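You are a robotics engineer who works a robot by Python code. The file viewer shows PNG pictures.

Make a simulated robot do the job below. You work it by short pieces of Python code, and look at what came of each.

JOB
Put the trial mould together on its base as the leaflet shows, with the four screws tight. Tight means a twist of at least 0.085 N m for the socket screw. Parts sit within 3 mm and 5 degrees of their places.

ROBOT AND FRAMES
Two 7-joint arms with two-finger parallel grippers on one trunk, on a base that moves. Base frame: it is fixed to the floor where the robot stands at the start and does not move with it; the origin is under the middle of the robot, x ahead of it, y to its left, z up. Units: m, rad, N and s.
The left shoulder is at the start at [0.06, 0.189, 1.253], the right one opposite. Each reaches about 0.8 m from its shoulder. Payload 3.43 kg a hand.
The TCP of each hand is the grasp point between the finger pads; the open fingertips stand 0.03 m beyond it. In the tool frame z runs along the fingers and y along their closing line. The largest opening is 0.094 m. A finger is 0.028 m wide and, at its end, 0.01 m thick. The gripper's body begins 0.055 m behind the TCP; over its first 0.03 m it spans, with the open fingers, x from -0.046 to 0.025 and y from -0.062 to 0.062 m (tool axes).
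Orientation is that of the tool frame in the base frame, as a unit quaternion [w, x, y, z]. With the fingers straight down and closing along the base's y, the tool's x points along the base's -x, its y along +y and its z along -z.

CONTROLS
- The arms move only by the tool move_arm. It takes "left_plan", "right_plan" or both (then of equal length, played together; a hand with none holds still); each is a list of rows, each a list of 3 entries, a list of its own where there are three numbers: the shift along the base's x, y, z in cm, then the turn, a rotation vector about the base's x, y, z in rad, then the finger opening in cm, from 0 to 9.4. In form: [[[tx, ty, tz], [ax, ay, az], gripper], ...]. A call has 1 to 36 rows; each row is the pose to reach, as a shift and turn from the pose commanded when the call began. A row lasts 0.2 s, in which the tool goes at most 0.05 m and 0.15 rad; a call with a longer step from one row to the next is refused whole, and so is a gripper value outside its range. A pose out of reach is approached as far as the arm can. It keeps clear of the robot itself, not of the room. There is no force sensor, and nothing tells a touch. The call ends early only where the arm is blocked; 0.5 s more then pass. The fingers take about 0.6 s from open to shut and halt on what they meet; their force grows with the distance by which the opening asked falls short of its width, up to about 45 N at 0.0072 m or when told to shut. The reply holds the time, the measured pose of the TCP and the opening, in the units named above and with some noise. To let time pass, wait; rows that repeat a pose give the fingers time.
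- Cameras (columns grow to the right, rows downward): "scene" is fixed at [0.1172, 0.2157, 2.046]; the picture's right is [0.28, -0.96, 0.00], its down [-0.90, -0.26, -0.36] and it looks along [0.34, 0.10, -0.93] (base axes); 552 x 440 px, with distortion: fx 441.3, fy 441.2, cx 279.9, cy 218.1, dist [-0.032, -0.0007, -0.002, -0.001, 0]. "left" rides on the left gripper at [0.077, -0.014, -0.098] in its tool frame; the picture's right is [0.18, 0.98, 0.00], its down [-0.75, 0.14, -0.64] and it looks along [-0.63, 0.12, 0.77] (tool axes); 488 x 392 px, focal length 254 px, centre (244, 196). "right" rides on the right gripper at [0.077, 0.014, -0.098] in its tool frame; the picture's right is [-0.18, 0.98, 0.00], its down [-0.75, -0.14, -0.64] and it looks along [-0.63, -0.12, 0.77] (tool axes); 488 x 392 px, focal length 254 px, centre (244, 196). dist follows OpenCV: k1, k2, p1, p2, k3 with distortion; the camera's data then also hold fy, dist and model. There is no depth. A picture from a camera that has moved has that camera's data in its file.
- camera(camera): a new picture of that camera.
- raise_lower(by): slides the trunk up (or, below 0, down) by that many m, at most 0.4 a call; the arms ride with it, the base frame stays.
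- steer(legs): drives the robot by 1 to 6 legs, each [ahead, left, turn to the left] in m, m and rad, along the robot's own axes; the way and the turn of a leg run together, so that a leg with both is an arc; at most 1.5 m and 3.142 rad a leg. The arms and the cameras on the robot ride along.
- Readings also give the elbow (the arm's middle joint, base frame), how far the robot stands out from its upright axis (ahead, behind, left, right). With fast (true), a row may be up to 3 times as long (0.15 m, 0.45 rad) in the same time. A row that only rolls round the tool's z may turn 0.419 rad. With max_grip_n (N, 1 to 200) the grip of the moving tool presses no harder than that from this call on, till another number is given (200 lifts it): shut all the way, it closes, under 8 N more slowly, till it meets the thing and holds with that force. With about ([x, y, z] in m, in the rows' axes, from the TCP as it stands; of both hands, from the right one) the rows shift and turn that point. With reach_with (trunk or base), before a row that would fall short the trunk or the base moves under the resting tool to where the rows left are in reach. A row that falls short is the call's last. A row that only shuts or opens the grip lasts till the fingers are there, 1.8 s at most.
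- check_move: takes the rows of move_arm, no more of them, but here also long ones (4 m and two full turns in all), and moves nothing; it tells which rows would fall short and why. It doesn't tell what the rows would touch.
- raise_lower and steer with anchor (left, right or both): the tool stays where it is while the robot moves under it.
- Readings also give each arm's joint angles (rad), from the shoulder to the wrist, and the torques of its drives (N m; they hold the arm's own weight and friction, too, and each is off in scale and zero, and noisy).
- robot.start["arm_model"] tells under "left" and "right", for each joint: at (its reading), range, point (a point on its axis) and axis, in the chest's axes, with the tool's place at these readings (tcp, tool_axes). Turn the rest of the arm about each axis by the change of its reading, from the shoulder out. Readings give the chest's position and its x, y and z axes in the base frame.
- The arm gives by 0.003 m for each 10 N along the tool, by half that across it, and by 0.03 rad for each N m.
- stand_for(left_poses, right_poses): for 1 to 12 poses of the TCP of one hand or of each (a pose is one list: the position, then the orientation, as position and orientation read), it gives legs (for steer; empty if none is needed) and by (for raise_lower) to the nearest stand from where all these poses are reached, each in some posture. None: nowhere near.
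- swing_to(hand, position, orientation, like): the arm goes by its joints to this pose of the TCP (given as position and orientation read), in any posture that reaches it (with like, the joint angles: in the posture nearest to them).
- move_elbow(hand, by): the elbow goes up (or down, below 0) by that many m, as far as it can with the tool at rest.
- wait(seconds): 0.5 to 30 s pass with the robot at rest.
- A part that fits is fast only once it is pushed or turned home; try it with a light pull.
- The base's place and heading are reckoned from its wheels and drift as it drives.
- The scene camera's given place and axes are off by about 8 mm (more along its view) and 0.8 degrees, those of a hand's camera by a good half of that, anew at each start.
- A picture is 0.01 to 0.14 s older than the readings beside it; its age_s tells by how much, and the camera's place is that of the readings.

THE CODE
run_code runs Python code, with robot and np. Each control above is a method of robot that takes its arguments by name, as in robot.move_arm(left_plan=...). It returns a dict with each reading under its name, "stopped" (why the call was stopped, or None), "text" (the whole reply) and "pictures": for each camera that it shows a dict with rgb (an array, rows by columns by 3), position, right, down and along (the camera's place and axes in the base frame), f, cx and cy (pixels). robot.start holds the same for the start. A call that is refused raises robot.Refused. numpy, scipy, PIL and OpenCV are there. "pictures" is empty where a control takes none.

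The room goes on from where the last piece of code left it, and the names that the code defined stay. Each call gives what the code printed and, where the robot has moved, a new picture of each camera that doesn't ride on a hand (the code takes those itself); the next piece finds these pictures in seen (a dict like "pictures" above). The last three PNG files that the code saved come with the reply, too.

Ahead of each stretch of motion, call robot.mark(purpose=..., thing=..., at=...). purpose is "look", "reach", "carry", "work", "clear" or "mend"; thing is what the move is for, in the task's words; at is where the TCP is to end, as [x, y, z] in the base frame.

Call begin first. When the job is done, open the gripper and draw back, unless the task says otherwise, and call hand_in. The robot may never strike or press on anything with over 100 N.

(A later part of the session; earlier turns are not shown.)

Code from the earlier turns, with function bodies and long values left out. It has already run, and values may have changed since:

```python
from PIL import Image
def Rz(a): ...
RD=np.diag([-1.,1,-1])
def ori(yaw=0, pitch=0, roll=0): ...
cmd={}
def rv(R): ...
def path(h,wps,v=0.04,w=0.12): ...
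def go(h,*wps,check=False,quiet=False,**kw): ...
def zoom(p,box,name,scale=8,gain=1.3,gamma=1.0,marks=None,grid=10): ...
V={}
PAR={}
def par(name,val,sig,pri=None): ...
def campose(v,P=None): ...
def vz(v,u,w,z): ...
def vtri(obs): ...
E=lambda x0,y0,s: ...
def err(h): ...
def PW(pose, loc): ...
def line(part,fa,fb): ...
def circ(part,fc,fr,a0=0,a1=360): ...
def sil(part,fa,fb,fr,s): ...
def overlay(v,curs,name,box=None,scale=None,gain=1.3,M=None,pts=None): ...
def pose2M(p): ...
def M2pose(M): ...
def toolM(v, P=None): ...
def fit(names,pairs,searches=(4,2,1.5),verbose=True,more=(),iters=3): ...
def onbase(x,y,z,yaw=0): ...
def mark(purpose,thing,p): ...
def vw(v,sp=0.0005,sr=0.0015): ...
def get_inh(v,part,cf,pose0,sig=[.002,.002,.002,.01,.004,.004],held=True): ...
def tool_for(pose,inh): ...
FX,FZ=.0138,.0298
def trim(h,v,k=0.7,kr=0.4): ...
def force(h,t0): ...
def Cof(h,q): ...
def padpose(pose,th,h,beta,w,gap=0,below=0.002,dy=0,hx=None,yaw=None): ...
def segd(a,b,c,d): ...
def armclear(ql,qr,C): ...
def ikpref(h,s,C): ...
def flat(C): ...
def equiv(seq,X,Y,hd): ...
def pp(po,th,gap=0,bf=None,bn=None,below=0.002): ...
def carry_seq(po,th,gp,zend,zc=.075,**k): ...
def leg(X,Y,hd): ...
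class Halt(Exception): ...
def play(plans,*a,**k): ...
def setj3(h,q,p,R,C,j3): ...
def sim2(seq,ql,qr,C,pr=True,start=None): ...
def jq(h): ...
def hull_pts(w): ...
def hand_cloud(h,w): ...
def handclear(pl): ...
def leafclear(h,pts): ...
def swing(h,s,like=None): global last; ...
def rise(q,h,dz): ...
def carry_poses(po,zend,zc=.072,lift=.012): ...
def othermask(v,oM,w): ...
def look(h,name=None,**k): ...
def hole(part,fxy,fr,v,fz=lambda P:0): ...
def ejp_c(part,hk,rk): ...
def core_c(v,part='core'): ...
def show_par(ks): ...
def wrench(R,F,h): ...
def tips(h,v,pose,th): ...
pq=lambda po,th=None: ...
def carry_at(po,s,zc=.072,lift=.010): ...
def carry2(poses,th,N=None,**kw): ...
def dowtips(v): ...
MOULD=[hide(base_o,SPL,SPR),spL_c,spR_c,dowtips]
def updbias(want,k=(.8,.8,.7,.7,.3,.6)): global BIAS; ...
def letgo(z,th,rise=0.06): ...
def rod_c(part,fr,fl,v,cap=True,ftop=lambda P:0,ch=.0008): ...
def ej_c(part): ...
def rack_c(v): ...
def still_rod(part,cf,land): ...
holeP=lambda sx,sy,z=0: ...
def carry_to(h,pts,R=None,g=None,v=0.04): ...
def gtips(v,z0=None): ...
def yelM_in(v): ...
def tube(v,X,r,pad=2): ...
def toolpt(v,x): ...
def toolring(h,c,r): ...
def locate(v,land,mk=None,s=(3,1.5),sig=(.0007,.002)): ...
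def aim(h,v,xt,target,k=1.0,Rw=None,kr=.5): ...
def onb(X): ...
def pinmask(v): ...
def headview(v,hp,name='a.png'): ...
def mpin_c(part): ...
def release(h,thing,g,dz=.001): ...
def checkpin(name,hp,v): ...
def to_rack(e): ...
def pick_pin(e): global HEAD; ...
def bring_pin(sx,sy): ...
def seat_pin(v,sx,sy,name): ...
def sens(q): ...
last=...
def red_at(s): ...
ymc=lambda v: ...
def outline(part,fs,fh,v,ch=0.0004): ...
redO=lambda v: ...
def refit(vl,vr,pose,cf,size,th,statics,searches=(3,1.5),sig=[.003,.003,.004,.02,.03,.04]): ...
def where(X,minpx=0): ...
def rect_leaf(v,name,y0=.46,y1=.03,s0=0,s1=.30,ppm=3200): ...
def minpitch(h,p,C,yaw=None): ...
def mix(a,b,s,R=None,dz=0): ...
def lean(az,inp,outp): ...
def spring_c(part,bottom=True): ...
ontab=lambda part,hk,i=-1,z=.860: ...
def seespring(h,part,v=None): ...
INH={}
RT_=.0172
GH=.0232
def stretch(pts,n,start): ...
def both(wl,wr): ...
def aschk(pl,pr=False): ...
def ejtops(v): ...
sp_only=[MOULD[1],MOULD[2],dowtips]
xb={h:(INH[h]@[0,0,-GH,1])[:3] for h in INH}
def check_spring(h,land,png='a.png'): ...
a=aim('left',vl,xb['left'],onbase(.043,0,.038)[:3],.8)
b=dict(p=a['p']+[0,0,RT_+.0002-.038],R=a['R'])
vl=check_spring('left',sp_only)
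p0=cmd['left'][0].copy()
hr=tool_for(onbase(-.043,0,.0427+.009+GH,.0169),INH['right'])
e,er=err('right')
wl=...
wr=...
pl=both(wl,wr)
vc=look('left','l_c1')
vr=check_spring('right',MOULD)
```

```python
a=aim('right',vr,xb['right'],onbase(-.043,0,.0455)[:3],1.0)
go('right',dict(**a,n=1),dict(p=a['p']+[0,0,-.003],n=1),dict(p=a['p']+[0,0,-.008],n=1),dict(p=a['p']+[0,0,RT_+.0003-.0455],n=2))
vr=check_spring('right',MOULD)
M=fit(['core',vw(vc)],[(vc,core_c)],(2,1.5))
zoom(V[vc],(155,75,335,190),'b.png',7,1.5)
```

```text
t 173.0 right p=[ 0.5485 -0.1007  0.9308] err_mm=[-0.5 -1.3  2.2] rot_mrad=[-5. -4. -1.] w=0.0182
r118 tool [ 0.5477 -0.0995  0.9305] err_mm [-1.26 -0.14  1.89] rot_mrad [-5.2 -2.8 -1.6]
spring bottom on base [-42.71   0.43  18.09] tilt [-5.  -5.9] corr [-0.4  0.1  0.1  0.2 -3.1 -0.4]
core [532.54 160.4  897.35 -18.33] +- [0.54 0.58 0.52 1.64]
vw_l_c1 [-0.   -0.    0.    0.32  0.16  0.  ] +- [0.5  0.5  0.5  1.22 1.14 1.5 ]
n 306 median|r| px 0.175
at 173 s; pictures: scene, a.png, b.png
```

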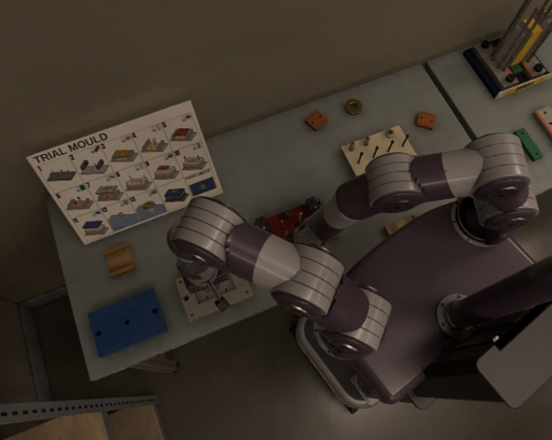

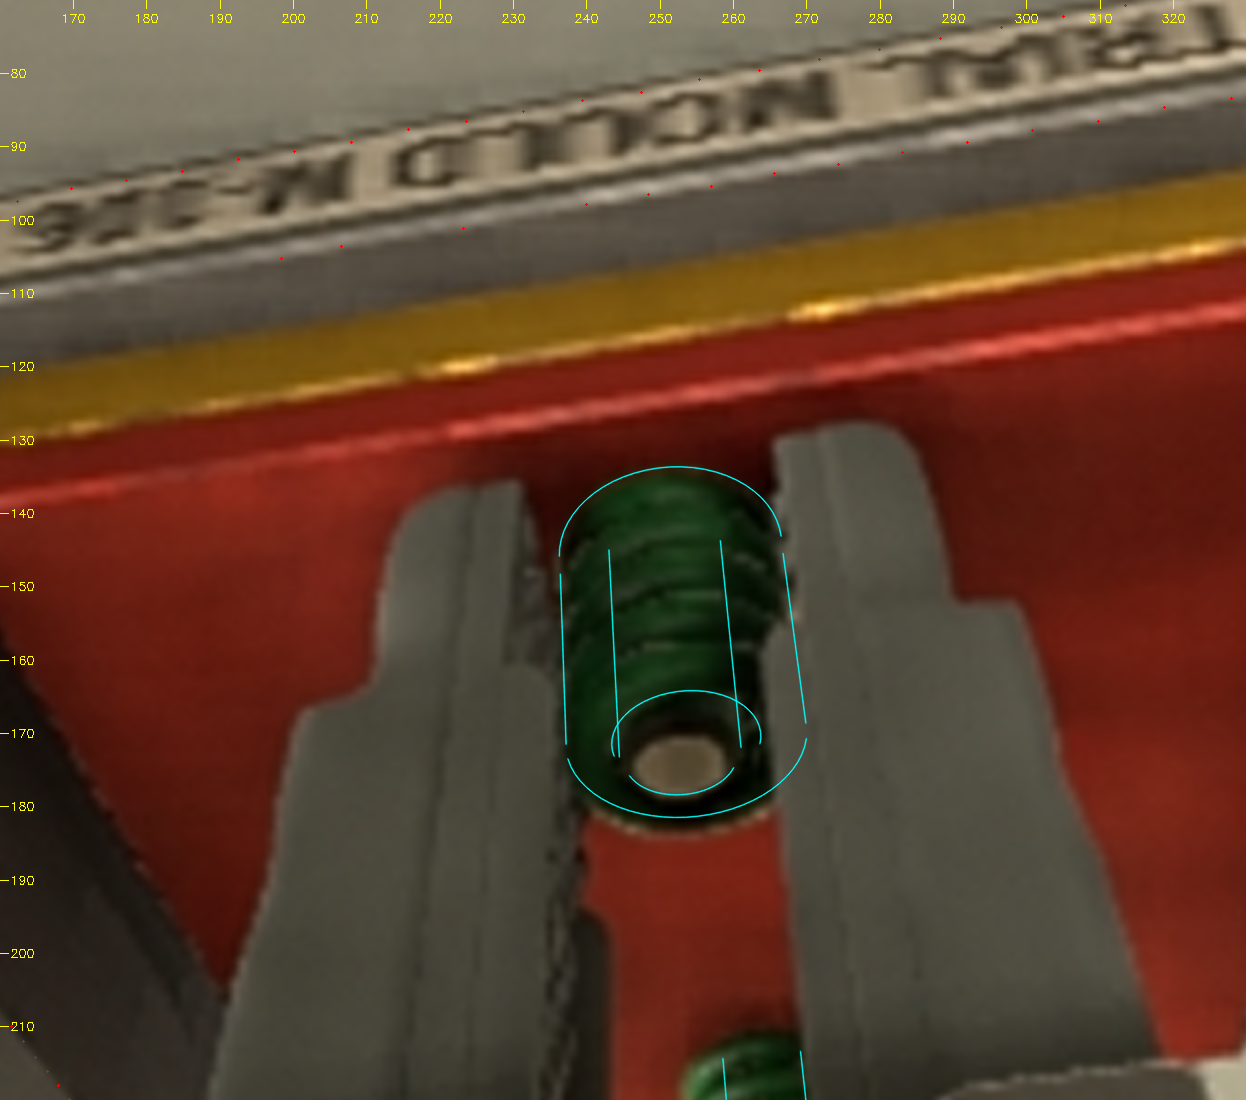

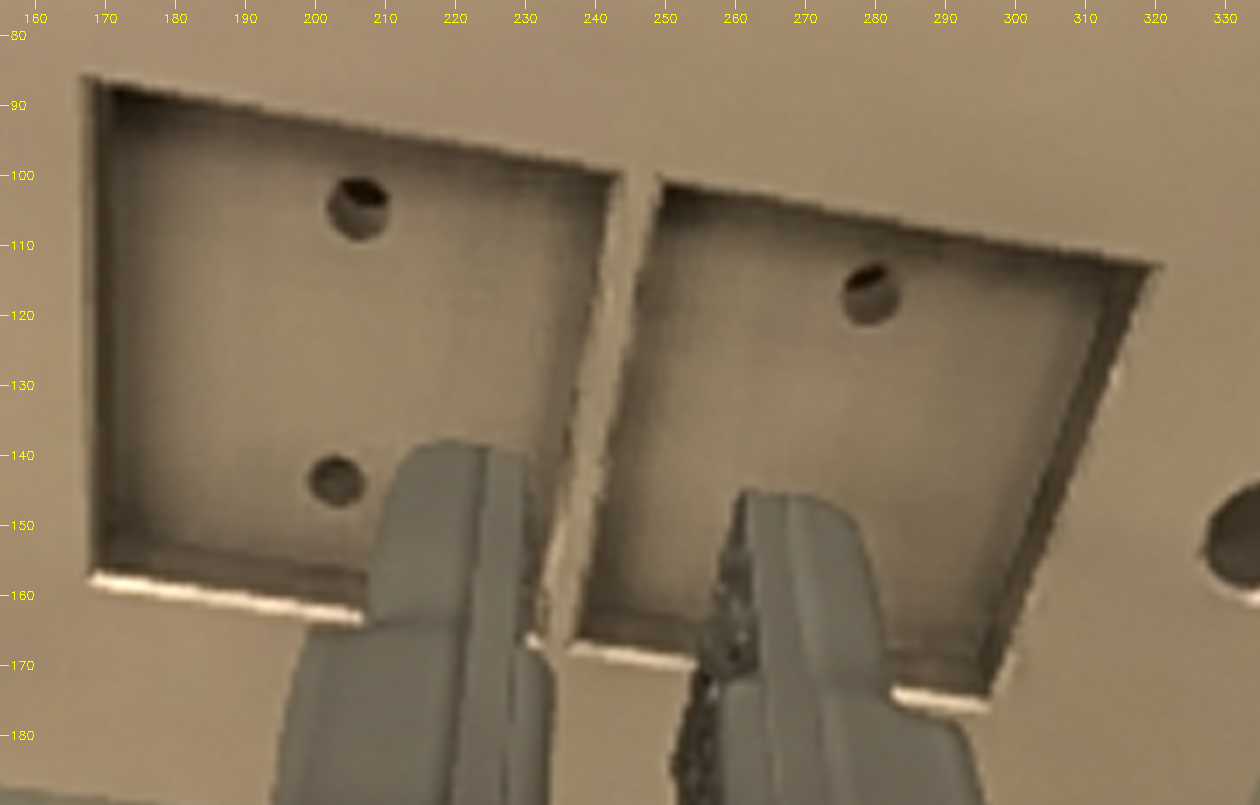

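```python
e=E(155,75,7);cM=np.linalg.inv(pose2M(PAR['core']));zc=PAR['core'][2]
loc=lambda X:np.round((cM@np.r_[X,1])[:3]*1000,1)
for n,p in dict(nearR=(80,74),ribR=(627,172),ribL=(657,176),nearL=(1165,264),farR=(88,586),farL=(990,714),ribfarR=(547,646),ribfarL=(568,650)).items(): print(n,loc(vz(vc,*[x+.5 for x in e(*p)],zc)))
par('pk',[.0275,.003,.052,.008,.0031,.0012],[.002,.002,.002,.004,.0005,.0005]) # half x, inner y, outer y, depth, hole r, chamfer
def pocket_c(part,holes=True,floor=True):
    def cf(v):
        C=[];o,_=campose(v);ol=(np.linalg.inv(pose2M(PAR[part]))@np.r_[o,1])[:3]
        for sy in(-1,1):
            if holes:
                for sx in(-1,1): C.append(circ(part,lambda P,sx=sx,sy=sy:np.array([sx*P['ej'][0],sy*P['ej'][1],-P['pk'][3]]),lambda P:P['pk'][4]))
            top=lambda sx,k,sy=sy:(lambda P:np.array([sx*(P['pk'][0]+P['pk'][5]),sy*(P['pk'][2]+P['pk'][5] if k else P['pk'][1]-P['pk'][5]),0]))
            C+=[line(part,top(-1,0),top(-1,1)),line(part,top(1,0),top(1,1)),line(part,top(-1,1),top(1,1))]
        return C
    return cf
M=fit(['pk'],[(vc,pocket_c('core'))],(3,1.5))
overlay(vc,pocket_c('core')(vc),'a.png',(155,75,335,190),7,1.5,M)
for n,p in dict(farR_ch=(93,571),farR_floor=(105,538),ribR_low=(608,178),ribL_low=(668,186),sideL_ch=(1140,266),sideL_floor=(1112,268)).items(): print(n,loc(vz(vc,*[x+.5 for x in e(*p)],zc-(PAR['pk'][3] if 'floor' in n else .0012))))
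```

```text
nearR [-27.7 -53.5   0. ]
ribR [-27.5  -1.3   0. ]
ribL [-27.6   1.7   0. ]
nearL [-27.7  53.9   0. ]
farR [ 28.9 -53.6   0. ]
farL [28.8 53.3  0. ]
ribfarR [28.2 -0.9  0. ]
ribfarL [28.3  1.6  0. ]
pk [26.15  3.   51.39  8.97  3.21  1.08] +- [0.47 2.   0.48 0.18 0.06 0.47]
n 225 median|r| px 0.164
farR_ch [ 27.6 -53.3  -1.2]
farR_floor [ 27.8 -53.6  -9. ]
ribR_low [-26.2  -2.9  -1.2]
ribL_low [-26.4   3.   -1.2]
sideL_ch [-26.7  51.9  -1.2]
sideL_floor [-23.3  51.9  -9. ]
at 173 s; pictures: a.png
```

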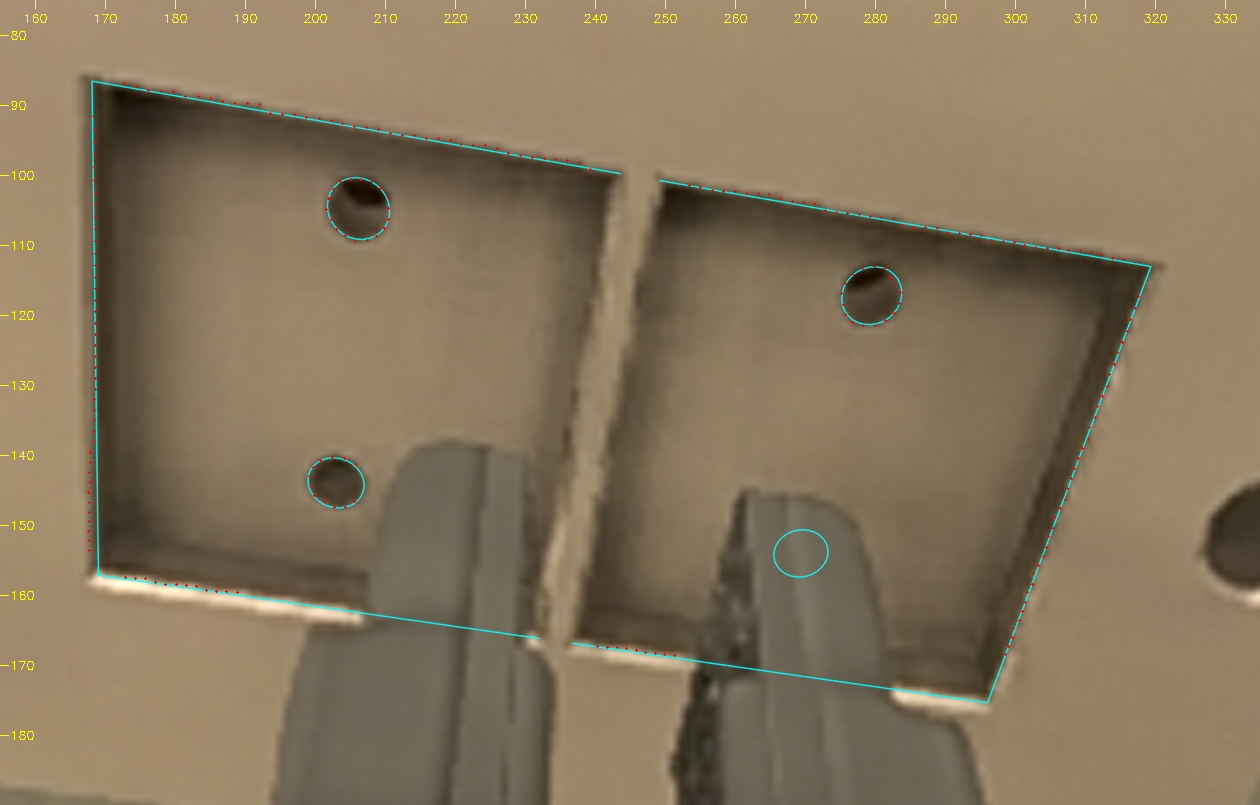

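```python
for i in range(4):
    p=PW(PAR['rack'],[0,.075-.05*i,.07])[0];print(i,p,where(p)[:7])
a=zoom(V['r_s4'],(25,180,205,260),'a.png',7,1.2)
a=zoom(V['r_s0'],(295,0,488,115),'b.png',6.5,1.6)
```

```text
0 [ 0.7143 -0.3681  0.955 ] [(0.179, 'r_e3a', [265, 220]), (0.183, 'r65', [334, 214]), (0.201, 'r_sp2c', [72, 247]), (0.203, 'r71', [411, 204]), (1.291, 'S0', [363, 151]), (1.291, 'S4', [362, 151])]
1 [ 0.7134 -0.4181  0.955 ] [(0.176, 'r_sp2c', [21, 186]), (0.178, 'r65', [261, 222]), (0.186, 'r71', [334, 212]), (0.204, 'r77', [413, 203]), (0.255, 'r_sp2a', [35, 228]), (0.27, 'r_s4', [127, 242]), (0.348, 'r_sp2f', [42, 286])]
2 [ 0.7125 -0.4681  0.955 ] [(0.169, 'r_s0', [440, 36]), (0.181, 'r71', [262, 220]), (0.187, 'r77', [336, 212]), (0.208, 'r_e3a', [131, 235]), (0.299, 'r_s4', [78, 247]), (1.329, 'S0', [394, 140]), (1.329, 'S4', [394, 139])]
3 [ 0.7117 -0.5181  0.955 ] [(0.159, 'r_s0', [335, 91]), (0.182, 'r77', [264, 220]), (0.209, 'r65', [127, 237]), (0.224, 'r58', [45, 278]), (0.224, 'r59', [44, 277]), (0.237, 'r_e3a', [70, 242]), (0.333, 'r_s4', [32, 252])]
at 173 s; pictures: a.png, b.png
```

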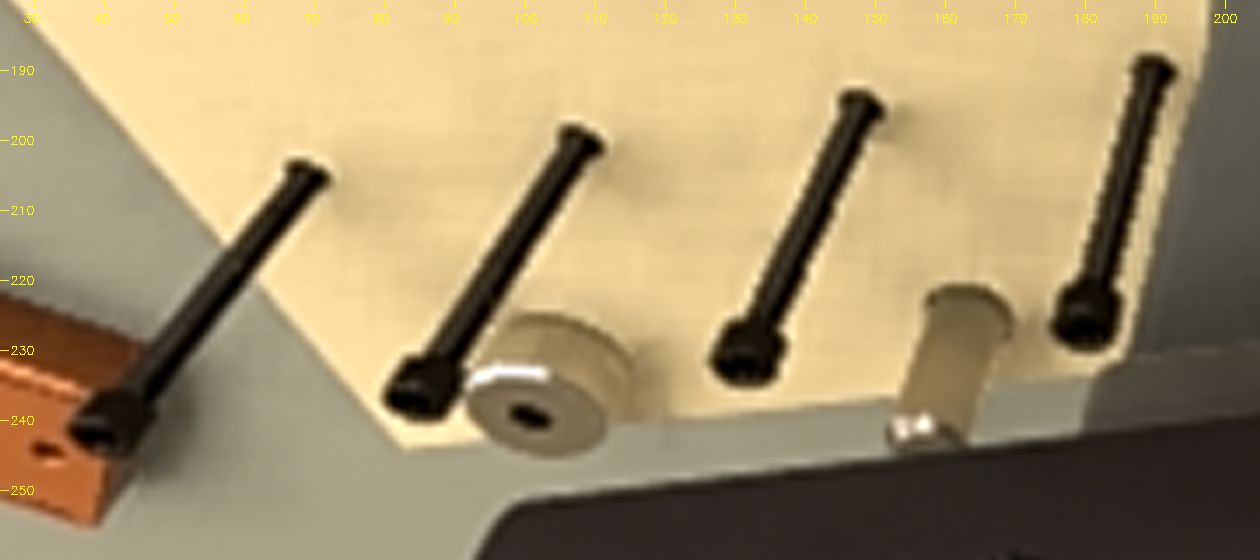

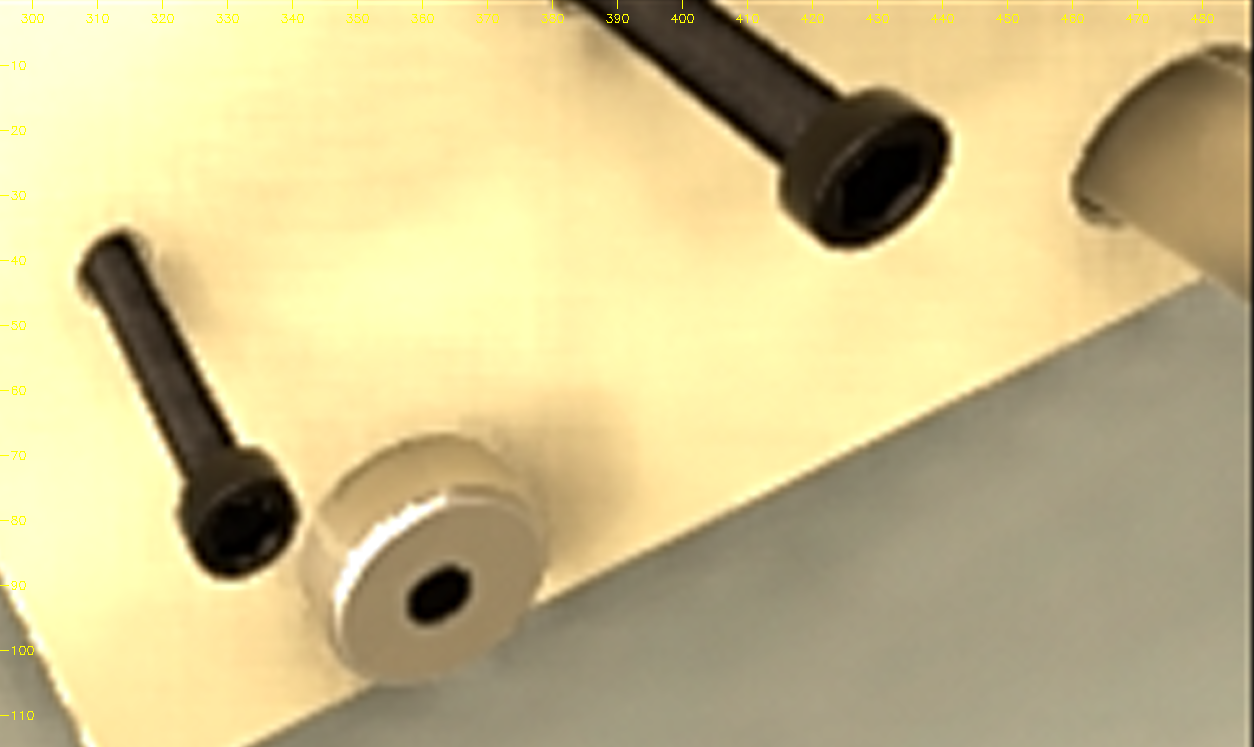

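```python
e0=E(295,0,6.5);e4=E(25,180,7)
pl5=lambda e,x,y:[c+.5 for c in e(x,y)]
print(vtri([('r_s0',*pl5(e0,245,527)),('r_s4',*pl5(e4,100,436))]),vtri([('r_s0',*pl5(e0,882,182)),('r_s4',*pl5(e4,418,402))]))
par('sc_dim',[.005,.006,.003],[.001,.002,.0005])   # head radius, head height, shank radius
def screw_c(part,L=.058,head=True):
    def cf(v):
        o,_=campose(v);d=o-PAR[part][:3];a=np.degrees(np.arctan2(d[1],d[0])-PAR[part][3]);D=lambda P:P['sc_dim']
        el=np.arctan2(d[2],np.hypot(*d[:2]));hid=min(.02,.002*np.tan(el)+.002)
        C=[]
        if L>.006+hid+.004: C+=[sil(part,lambda P:np.array([0,0,-L]),lambda P:np.array([0,0,-D(P)[1]-hid]),lambda P:D(P)[2],s) for s in(-1,1)]
        if head:
            C+=[sil(part,lambda P:np.array([0,0,-D(P)[1]]),lambda P:np.array([0,0,-.0005]),lambda P:D(P)[0],s) for s in(-1,1)]
            C.append(circ(part,lambda P:np.array([0,0,-.0003]),lambda P:D(P)[0]-.0001,a+95,a+265))
            C+=[circ(part,lambda P:np.array([0,0,-D(P)[1]]),lambda P:D(P)[0],a+s*45,a+s*88) for s in(-1,1)]
        return C
    return cf
views={0:['r_e3a','r65','r71','r_s4'],1:['r65','r71','r77','r_s4'],2:['r_s0','r71','r77','r_e3a','r_s4'],3:['r_s0','r77','r65','r_s4']}
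for i in range(4): par('sc%d'%i,[*PW(PAR['rack'],[0,.075-.05*i,.063])[0],0,0,0],[.003,.003,.005,1e-5,.05,.05])
prs=[(v,screw_c('sc%d'%i)) for i in views for v in views[i]]
vs=sorted(set(v for i in views for v in views[i]))
M=fit(['sc0','sc1','sc2','sc3'],prs,(5,3),verbose=False)
M=fit(['sc0','sc1','sc2','sc3','sc_dim']+[vw(v) for v in vs],prs+[(v,rack_c) for v in vs],(2,1.5))
overlay('r_s0',[c for i in(2,3) for c in screw_c('sc%d'%i)('r_s0')],'a.png',(295,0,488,115),6.5,1.3,M)
overlay('r71',[c for i in range(4) for c in screw_c('sc%d'%i)('r71')],'b.png',(170,120,440,250),4.5,1.3,M)
```

```text
(array([ 0.7116, -0.5169,  0.9441]), array([0.76, 0.76])) (array([ 0.7129, -0.4672,  0.9436]), array([0.62, 0.62]))
sc0 [ 714.37 -367.9   944.42   -0.     -1.13    0.47] +- [0.14 0.07 0.23 0.01 2.43 5.32]
sc1 [ 713.4  -417.95  944.36    0.     -2.33    1.65] +- [0.12 0.07 0.17 0.01 1.84 3.43]
sc2 [ 712.54 -468.02  944.65    0.     -0.43    0.32] +- [0.11 0.08 0.16 0.01 1.48 2.52]
sc3 [ 711.37 -517.68  945.5    -0.     -4.08    0.29] +- [0.12 0.09 0.18 0.01 1.77 3.32]
sc_dim [4.56 6.39 2.74] +- [0.02 0.11 0.02]
vw_r65 [-0.02 -0.4   0.86  1.84  0.85  1.19] +- [0.21 0.23 0.17 0.9  1.05 0.75]
vw_r71 [ 0.89 -0.79  0.2  -0.16 -0.18 -0.65] +- [0.23 0.24 0.17 0.92 1.1  0.78]
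vw_r77 [ 1.4  -0.51  0.35 -0.9   1.24  0.52] +- [0.22 0.25 0.2  0.96 1.08 0.84]
vw_r_e3a [ 0.61 -0.17 -0.38  2.23 -1.26 -0.03] +- [0.21 0.21 0.2  0.87 0.97 0.78]
vw_r_s0 [-0.65 -0.37  0.33 -2.45  1.35 -0.82] +- [0.21 0.24 0.24 1.08 1.01 1.17]
vw_r_s4 [ 0.55  0.08 -0.11 -0.24 -1.22 -1.53] +- [0.28 0.22 0.29 0.9  0.96 0.73]
n 2126 median|r| px 0.132
at 173 s; pictures: a.png, b.png
```

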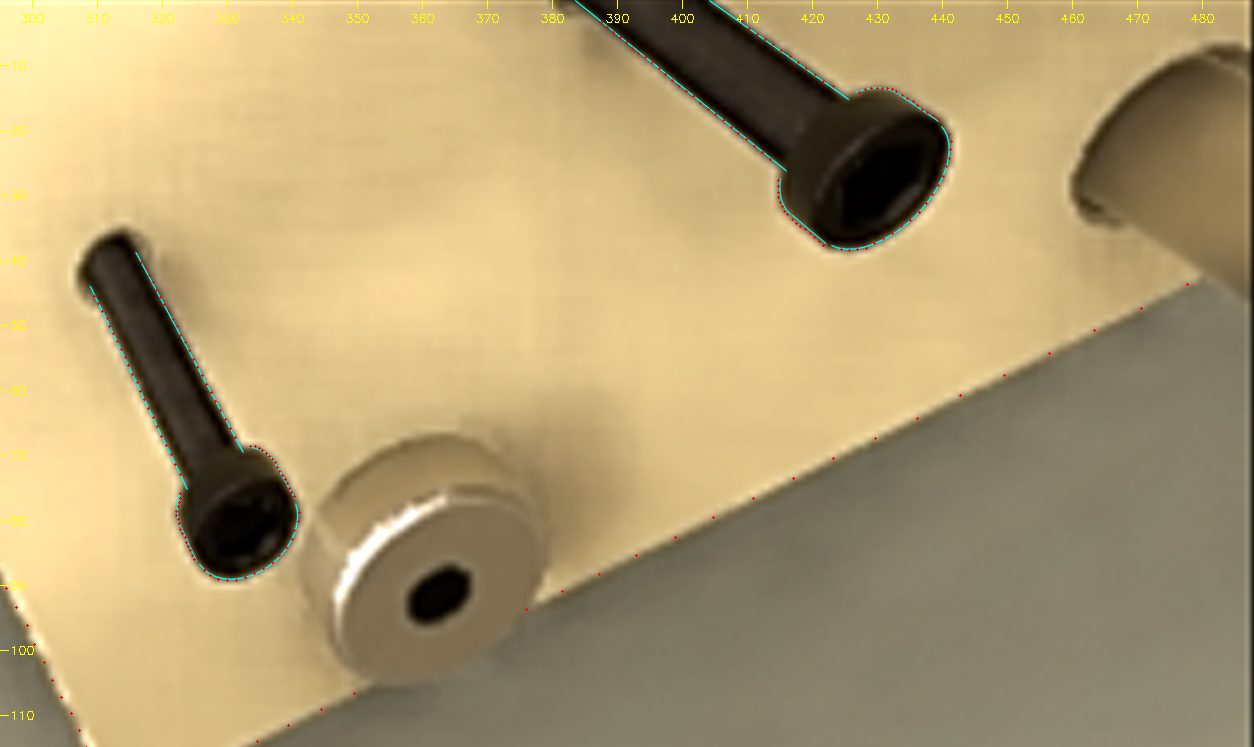

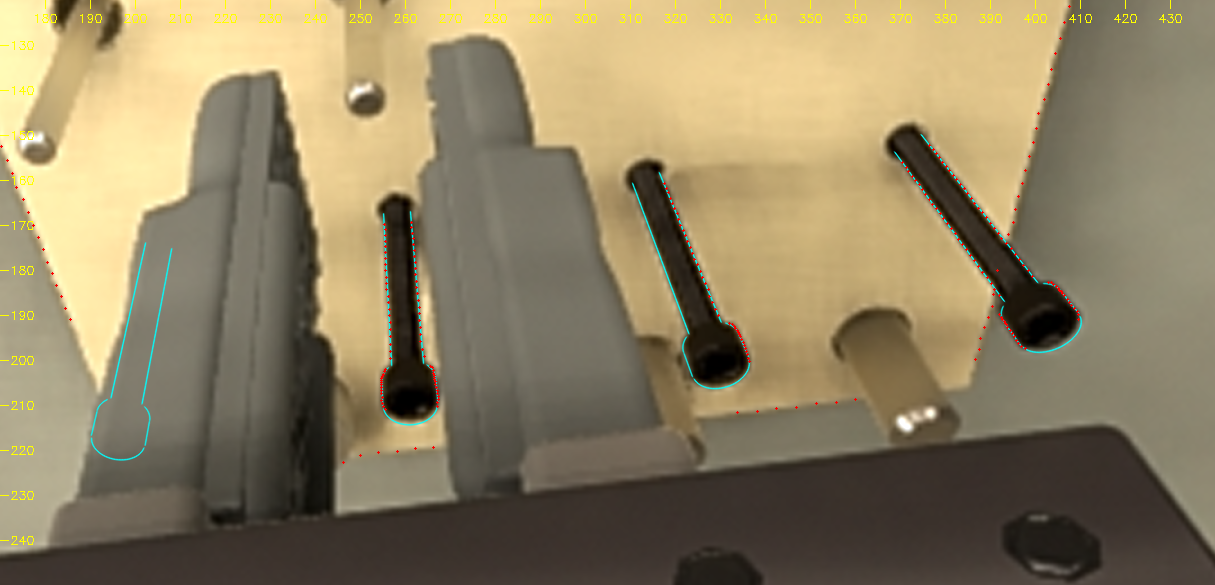

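```python
p0=cmd['right'][0].copy();mark('clear','second spring',p0+[0,0,.06])
go('right',dict(p=p0+[0,0,-.0003],g=.028,n=2),quiet=True)
hs=PAR['sc0'][:3]+[.002,0,FZ+.014]
wr=carry_to('right',[p0+[-.003,0,.04],p0+[0,-.012,.072],[.58,-.19,1.012],[.69,-.34,1.008],hs],v=.045)
for i,w in enumerate(wr): w['R']=ori(0,15*np.clip(1-(i-1)/4,0,1));w['g']=.028 if i<3 else .02
trim('left',vc,.7,.5)
tc=dict(p=PAR['core'][:3]+[0,0,-.009+.001+FZ],R=ori(np.degrees(PAR['core'][3])))
wl=carry_to('left',[tc['p']+[0,0,.025],tc['p']],tc['R'],g=.016,v=.02)
pl=both(wl,wr);aschk(pl,True)
mark('reach','core plate',tc['p'])
r=play(pl,max_grip_n=200)
vc=look('left','l_c2');vr=look('right','r_k1')
coreP=lambda v:core_c(v)+pocket_c('core')(v)
M=fit([vw(vc,.001,.002)],[(vc,coreP)],(3,1.5));A=np.linalg.inv(toolM(vc))@pose2M(PAR['core']);print(A[:3,3]*1000,rv(A[:3,:3]@RD)*1000)
overlay(vc,coreP(vc),'a.png',box=(0,0,488,280),scale=2.6,M=M);overlay(vr,screw_c('sc0')(vr)+rack_c(vr),'b.png',box=(0,0,488,280),scale=2.6,gain=1.1)
```

```text
[ 0.52  0.68  0.44  1.86 -0.02  0.15 -0.75] [-0.98  0.51  1.08  1.21 -0.8   0.34  1.97] 0.217 0.0
[ 0.52  0.69  0.44  1.86 -0.02  0.15 -0.75] [-0.99  0.44  1.04  1.29 -0.75  0.36  1.92] 0.21 0.0
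[ 0.52  0.7   0.45  1.85 -0.02  0.14 -0.75] [-0.93  0.38  0.9   1.48 -0.55  0.35  1.67] 0.212 0.0
[ 0.52  0.72  0.45  1.83 -0.02  0.14 -0.75] [-0.81  0.35  0.84  1.63 -0.41  0.28  1.44] 0.232 0.0
[ 0.52  0.74  0.45  1.82 -0.02  0.13 -0.74] [-0.68  0.35  0.75  1.77 -0.21  0.23  1.11] 0.267 0.0
[ 0.51  0.76  0.45  1.81 -0.02  0.12 -0.74] [-0.52  0.39  0.69  1.81  0.01  0.25  0.74] 0.306 0.0
[ 0.51  0.77  0.46  1.8  -0.02  0.11 -0.74] [-0.4   0.39  0.69  1.82  0.01  0.24  0.62] 0.344 0.0
[ 0.51  0.79  0.46  1.78 -0.02  0.11 -0.74] [-0.27  0.4   0.69  1.81  0.01  0.25  0.49] 0.379 0.0
[ 0.51  0.81  0.46  1.77 -0.02  0.1  -0.74] [-0.15  0.42  0.68  1.78  0.01  0.27  0.37] 0.409 0.0
[ 0.51  0.82  0.47  1.76 -0.02  0.09 -0.74] [-0.04  0.46  0.66  1.73  0.01  0.29  0.26] 0.426 0.0
[ 0.51  0.83  0.47  1.76 -0.02  0.09 -0.73] [0.02 0.52 0.66 1.67 0.01 0.3  0.2 ] 0.438 0.0
[ 0.51  0.84  0.47  1.75 -0.02  0.08 -0.73] [0.04 0.54 0.65 1.65 0.01 0.3  0.18] 0.44 0.0
arm 0.21 hands 159.0 every row is in reach
t 177.1 left p=[0.534  0.1601 0.9196] err_mm=[ 1.5 -0.3  0.4] rot_mrad=[ 3.  2. -4.] w=0.0154
t 177.1 right p=[ 0.7171 -0.3699  0.989 ] err_mm=[ 0.7 -2.   0.8] rot_mrad=[-1.  4. -2.] w=0.0197
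l_c2 tool [0.5334 0.1606 0.9197] err_mm [0.82 0.17 0.57] rot_mrad [ 1.6  2.2 -2.4]
r_k1 tool [ 0.7169 -0.3684  0.9888] err_mm [ 0.56 -0.53  0.57] rot_mrad [-1.   3.3 -1. ]
vw_l_c2 [-0.9   0.43  0.45 -0.53 -0.06 -1.21] +- [0.12 0.15 0.09 0.82 0.9  0.37]
n 576 median|r| px 0.211
[-0.1183 -0.4813 22.8129] [ 0.9921 -2.1822 -3.5747]
at 177 s; pictures: scene, a.png, b.png
```

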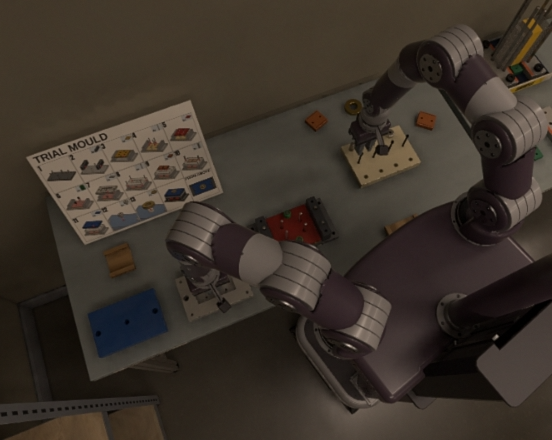

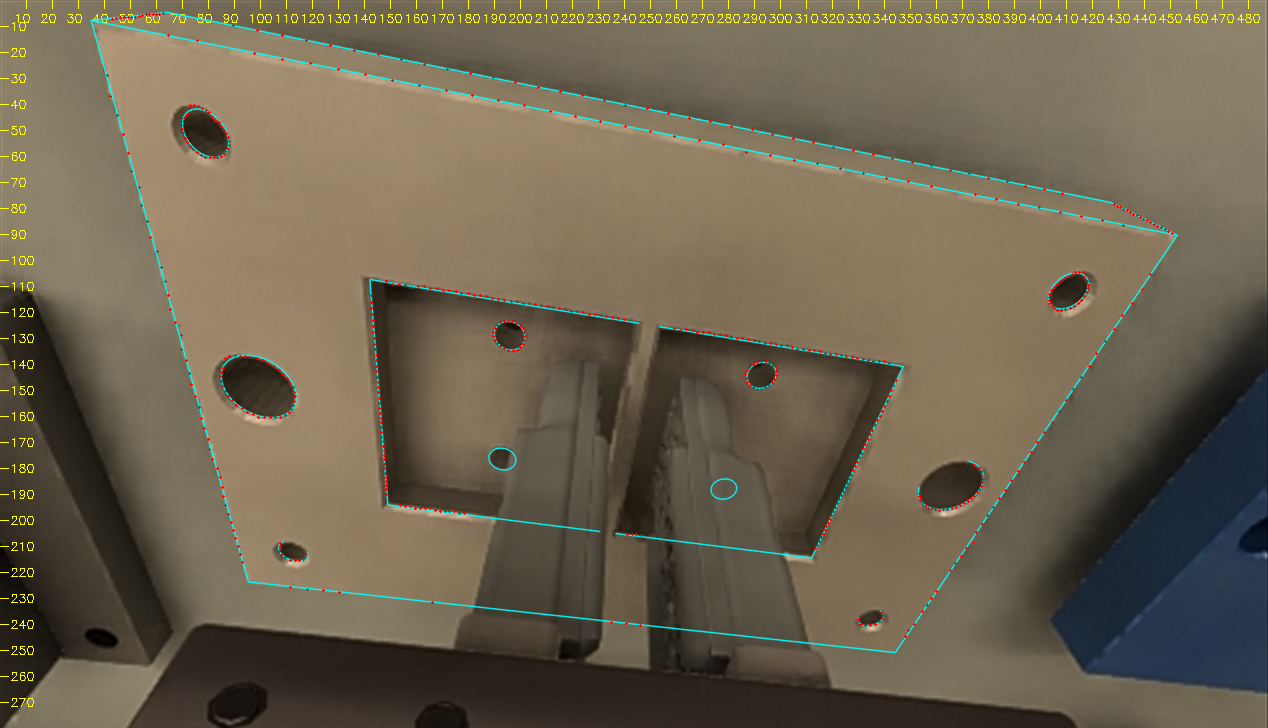

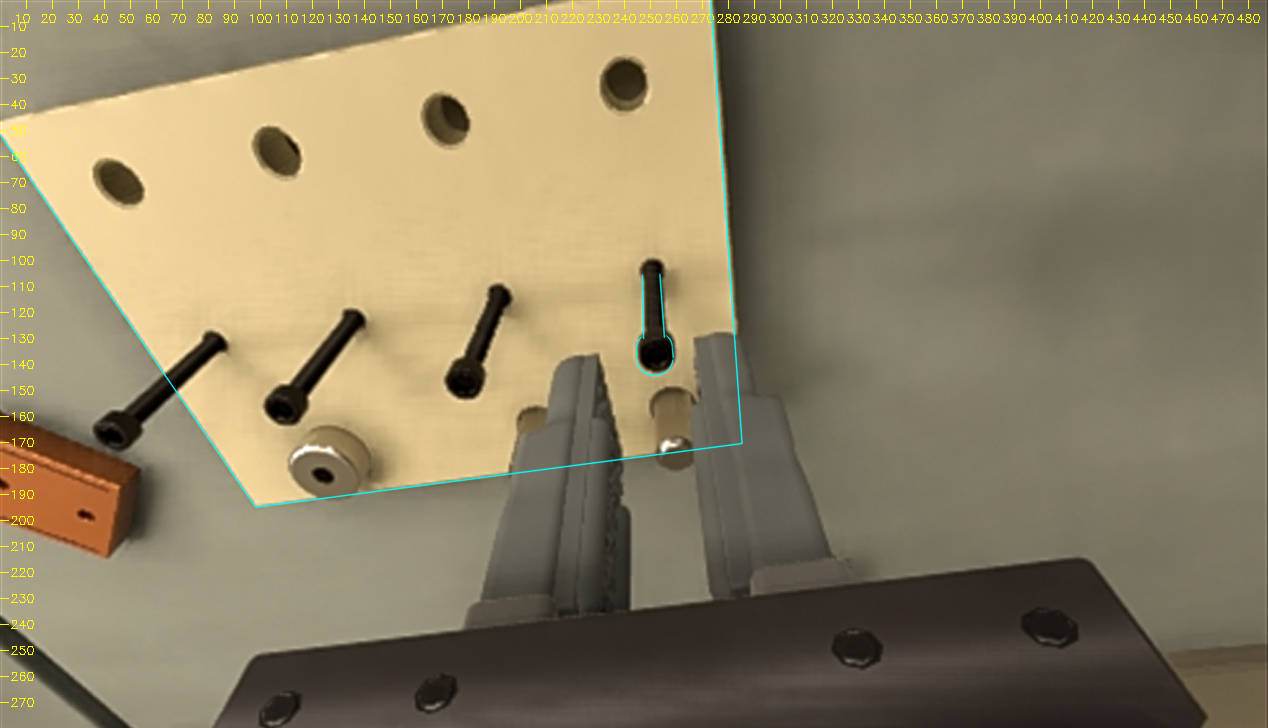

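```python
SC=[screw_c('sc%d'%i) for i in range(4)]
locate(vr,[rack_c]+SC);print(PAR['vw_'+vr]*1000)
xh=np.array([0,0,FZ-.0053])
ar=aim('right',vr,xh,PAR['sc0'][:3],1.0,ori(0))
al=dict(p=cmd['left'][0]+[0,-.0004,-.0012],R=Rz(.002)@cmd['left'][1])
mark('reach','core plate and first screw',al['p'])
pl={'left':path('left',[dict(**al,n=1),dict(g=0,n=3)]),'right':path('right',[dict(**ar,n=3,g=.018),dict(n=1)])}
r=play(pl);T0L=np.array(last['left_joint torques'])
vc=look('left','l_c3');vr=look('right','r_k2')
locate(vr,[rack_c]+SC);A=np.linalg.inv(toolM(vr))@pose2M(PAR['sc0']);print('screw top in tool',A[:3,3]*1000,rv(A[:3,:3]@RD)*1000)
INC=get_inh(vc,'coreH',lambda v:core_c(v,'coreH')+pocket_c('coreH')(v),PAR['core'],held=False)
overlay(vc,core_c(vc,'coreH'),'a.png',box=(0,0,488,280),scale=2.6);overlay(vr,screw_c('sc0')(vr),'b.png',box=(190,90,310,200),gain=1.3)
```

```text
[ 0.4515 -0.3476  0.6463 -0.5452 -0.5331 -1.6509]
t 178.2 left p=[0.5341 0.1599 0.9178] err_mm=[ 1.6 -0.1 -0.2] rot_mrad=[ 1.  3. -6.] w=0.0042
t 178.2 right p=[ 0.7134 -0.3662  0.9679] err_mm=[0.  0.6 0.3] rot_mrad=[-3.  1. -5.] w=0.0175
l_c3 tool [0.5332 0.1606 0.9185] err_mm [0.62 0.57 0.56] rot_mrad [ 0.7  2.1 -4.7]
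r_k2 tool [ 0.7134 -0.3661  0.9681] err_mm [0.05 0.7  0.4 ] rot_mrad [-3.   1.4 -3.9]
screw top in tool [-1.1384 -1.2441 24.5103] [-0.0029 -0.0456 -2.8671]
in hand [ 0.    0.05 21.8 ] [-0.5 -2.4 -1. ]
at 178 s; pictures: scene, a.png, b.png
```

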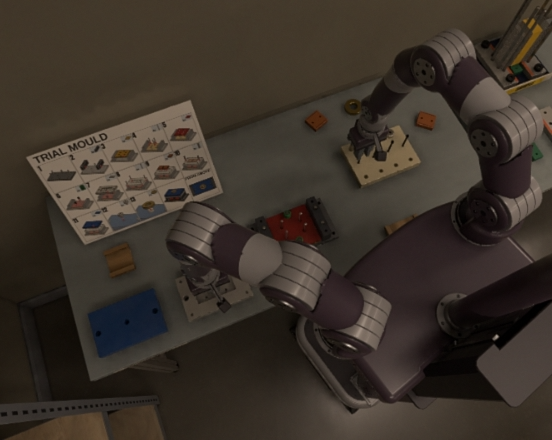

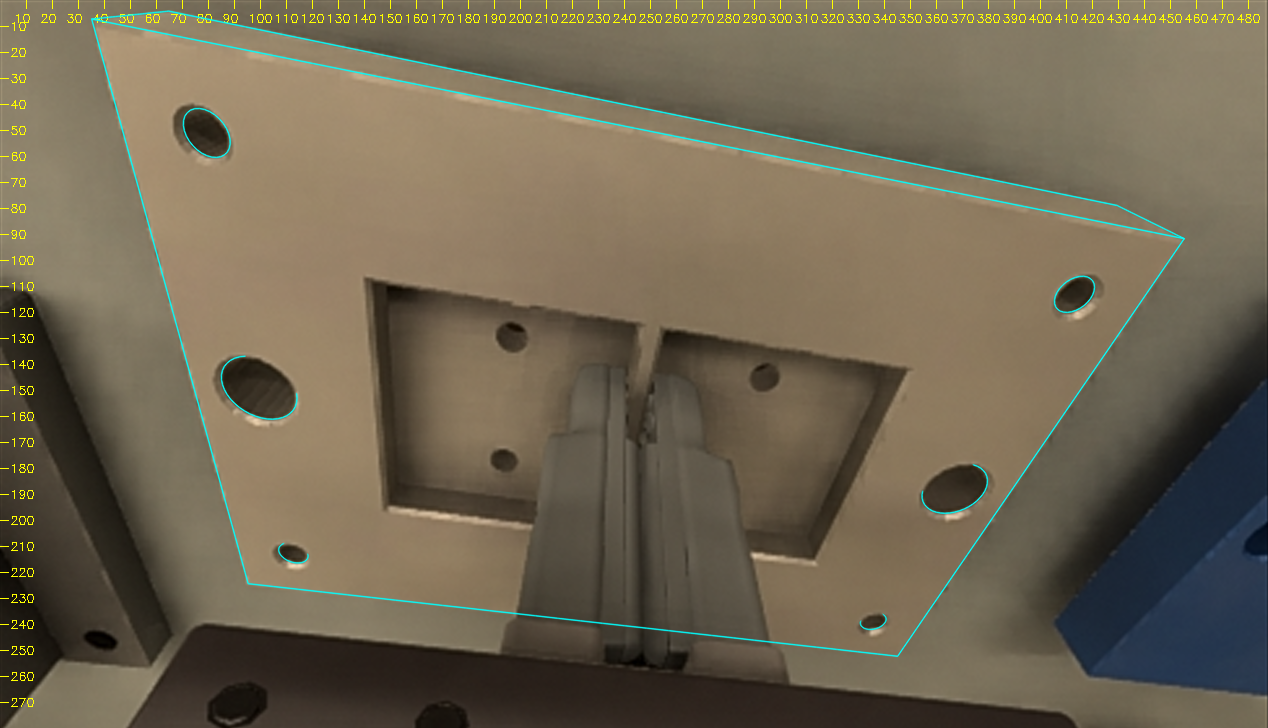

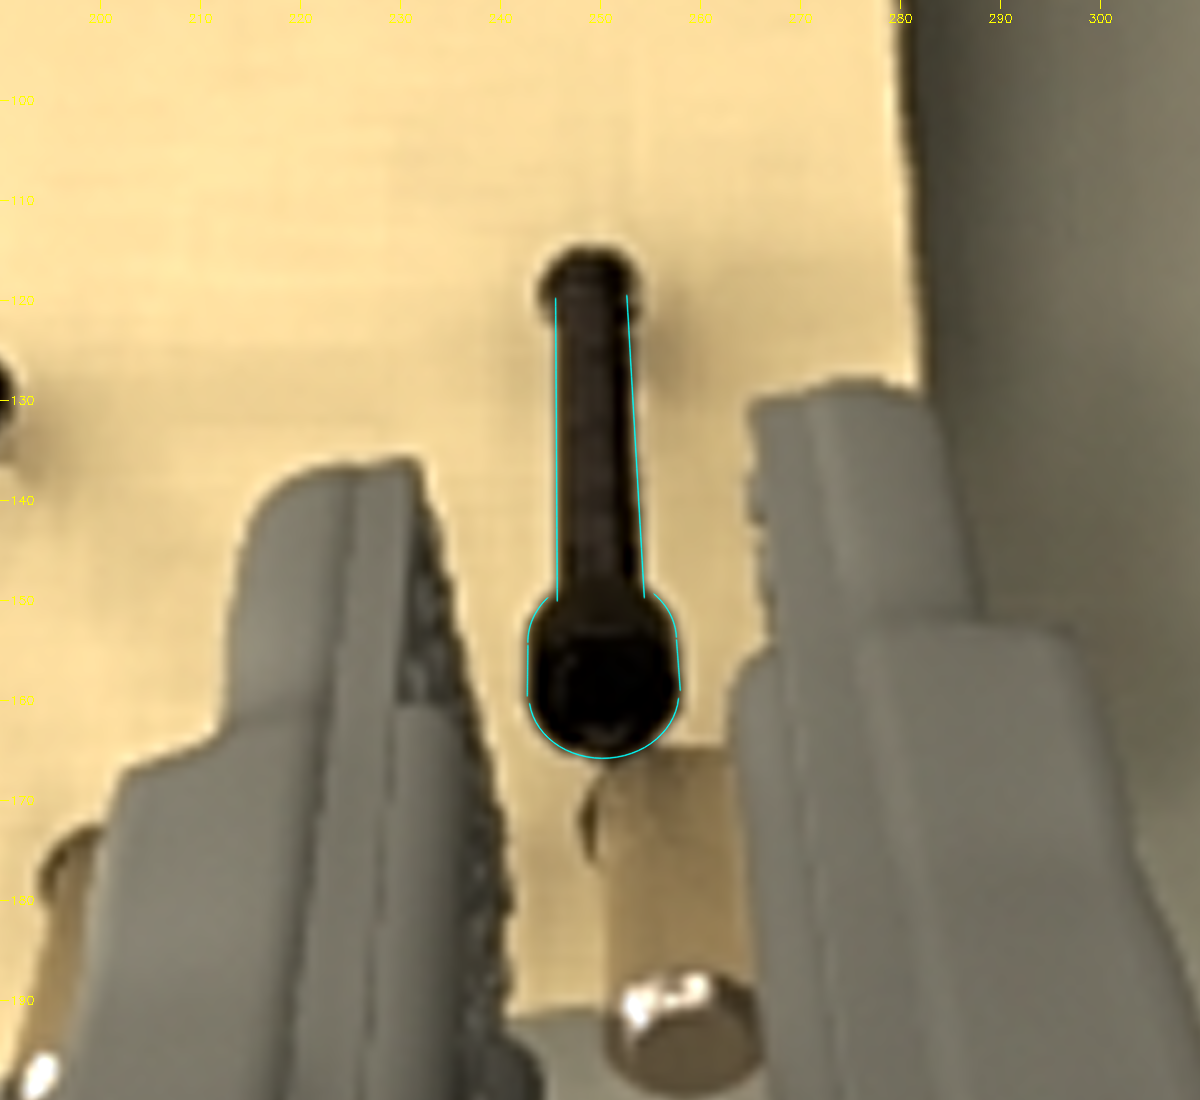

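```python
ar=aim('right',vr,xh,PAR['sc0'][:3],.9)
go('right',dict(**ar,n=1),dict(g=0,n=1),max_grip_n=20)
vr=look('right','r_k3');locate(vr,[rack_c]+SC[1:])
def screw_inh(v,pose0,L=.056):
    par('scH',pose0,[.002,.002,.0004,1e-5,.02,.02])
    tie=(lambda P:(lambda A:np.array([A[1,3]/.0003]))(np.linalg.inv(toolM(v,P))@pose2M(P['scH'])),1.0,3.0)
    M=fit(['scH'],[(v,screw_c('scH',L))],(2,1.2),verbose=False,more=[tie]);A=np.linalg.inv(toolM(v))@pose2M(PAR['scH']);print('screw in tool',A[:3,3]*1000,rv(A[:3,:3]@RD)*1000,'n',sum(len(m['t']) for m in M));return A,M
INS,M=screw_inh(vr,PAR['sc0']);a=overlay(vr,screw_c('scH')(vr),None,box=(220,95,280,185),scale=9,M=M)
mark('carry','core plate',tool_for(onbase(0,0,.0646),INC)['p'])
pl={'left':path('left',[dict(p=cmd['left'][0]+[0,0,.004],n=2),dict(p=cmd['left'][0]+[0,0,.015],n=2)]),'right':path('right',[dict(p=cmd['right'][0]+[0,0,.010],n=2),dict(p=cmd['right'][0]+[0,0,.04],n=2)])}
r=play(pl);print('load',force('left',T0L))
vc=look('left','l_c4');vr=look('right','r_k4')
coreHc=lambda v:core_c(v,'coreH')+pocket_c('coreH')(v)
par('coreH',M2pose(toolM(vc)@INC),[.002,.002,.002,.01,.03,.03]);M=fit(['coreH'],[(vc,coreHc)],(3,1.5));A=np.linalg.inv(toolM(vc))@pose2M(PAR['coreH']);print(A[:3,3]*1000,rv(A[:3,:3]@RD)*1000)
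par('scH',M2pose(toolM(vr)@INS),1);b=overlay(vr,screw_c('scH',.08)(vr),None,box=(220,95,280,185),scale=9)
Image.fromarray(np.hstack([a,b])).save('b.png');overlay(vc,coreHc(vc),'a.png',box=(0,0,488,280),scale=2.6)
```

```text
t 179.3 right p=[ 0.7137 -0.368   0.9687] err_mm=[-0.7 -0.1  1.1] rot_mrad=[-5.  2. -5.] w=0.0087
r_k3 tool [ 0.7134 -0.3679  0.9687] err_mm [-0.94  0.07  1.02] rot_mrad [-4.8  1.7 -4.4]
screw in tool [-0.612  -0.3422 24.9032] [-2.6948  7.1317 -2.8168] n 32
t 180.6 left p=[0.5322 0.1595 0.9329] err_mm=[-0.3 -0.5 -0.1] rot_mrad=[ 1.  3. -6.] w=0.0042
t 180.6 right p=[ 0.7129 -0.3668  1.0085] err_mm=[-1.5  1.2  0.9] rot_mrad=[-5.  2. -5.] w=0.0087
load [ 1.5 -0.6  6.7]
l_c4 tool [0.5322 0.1595 0.933 ] err_mm [-0.33 -0.52  0.02] rot_mrad [-1.3  2.9 -4.5]
r_k4 tool [ 0.712  -0.3666  1.0087] err_mm [-2.41  1.37  1.09] rot_mrad [-5.   2.2 -4.5]
coreH [532.15 159.51 911.22 -19.96  -1.11   0.8 ] +- [0.02 0.04 0.04 0.39 0.87 1.02]
n 589 median|r| px 0.216
[ 0.0015  0.0643 21.7515] [-0.2064 -2.075  -0.8877]
at 181 s; pictures: scene, b.png, a.png
```

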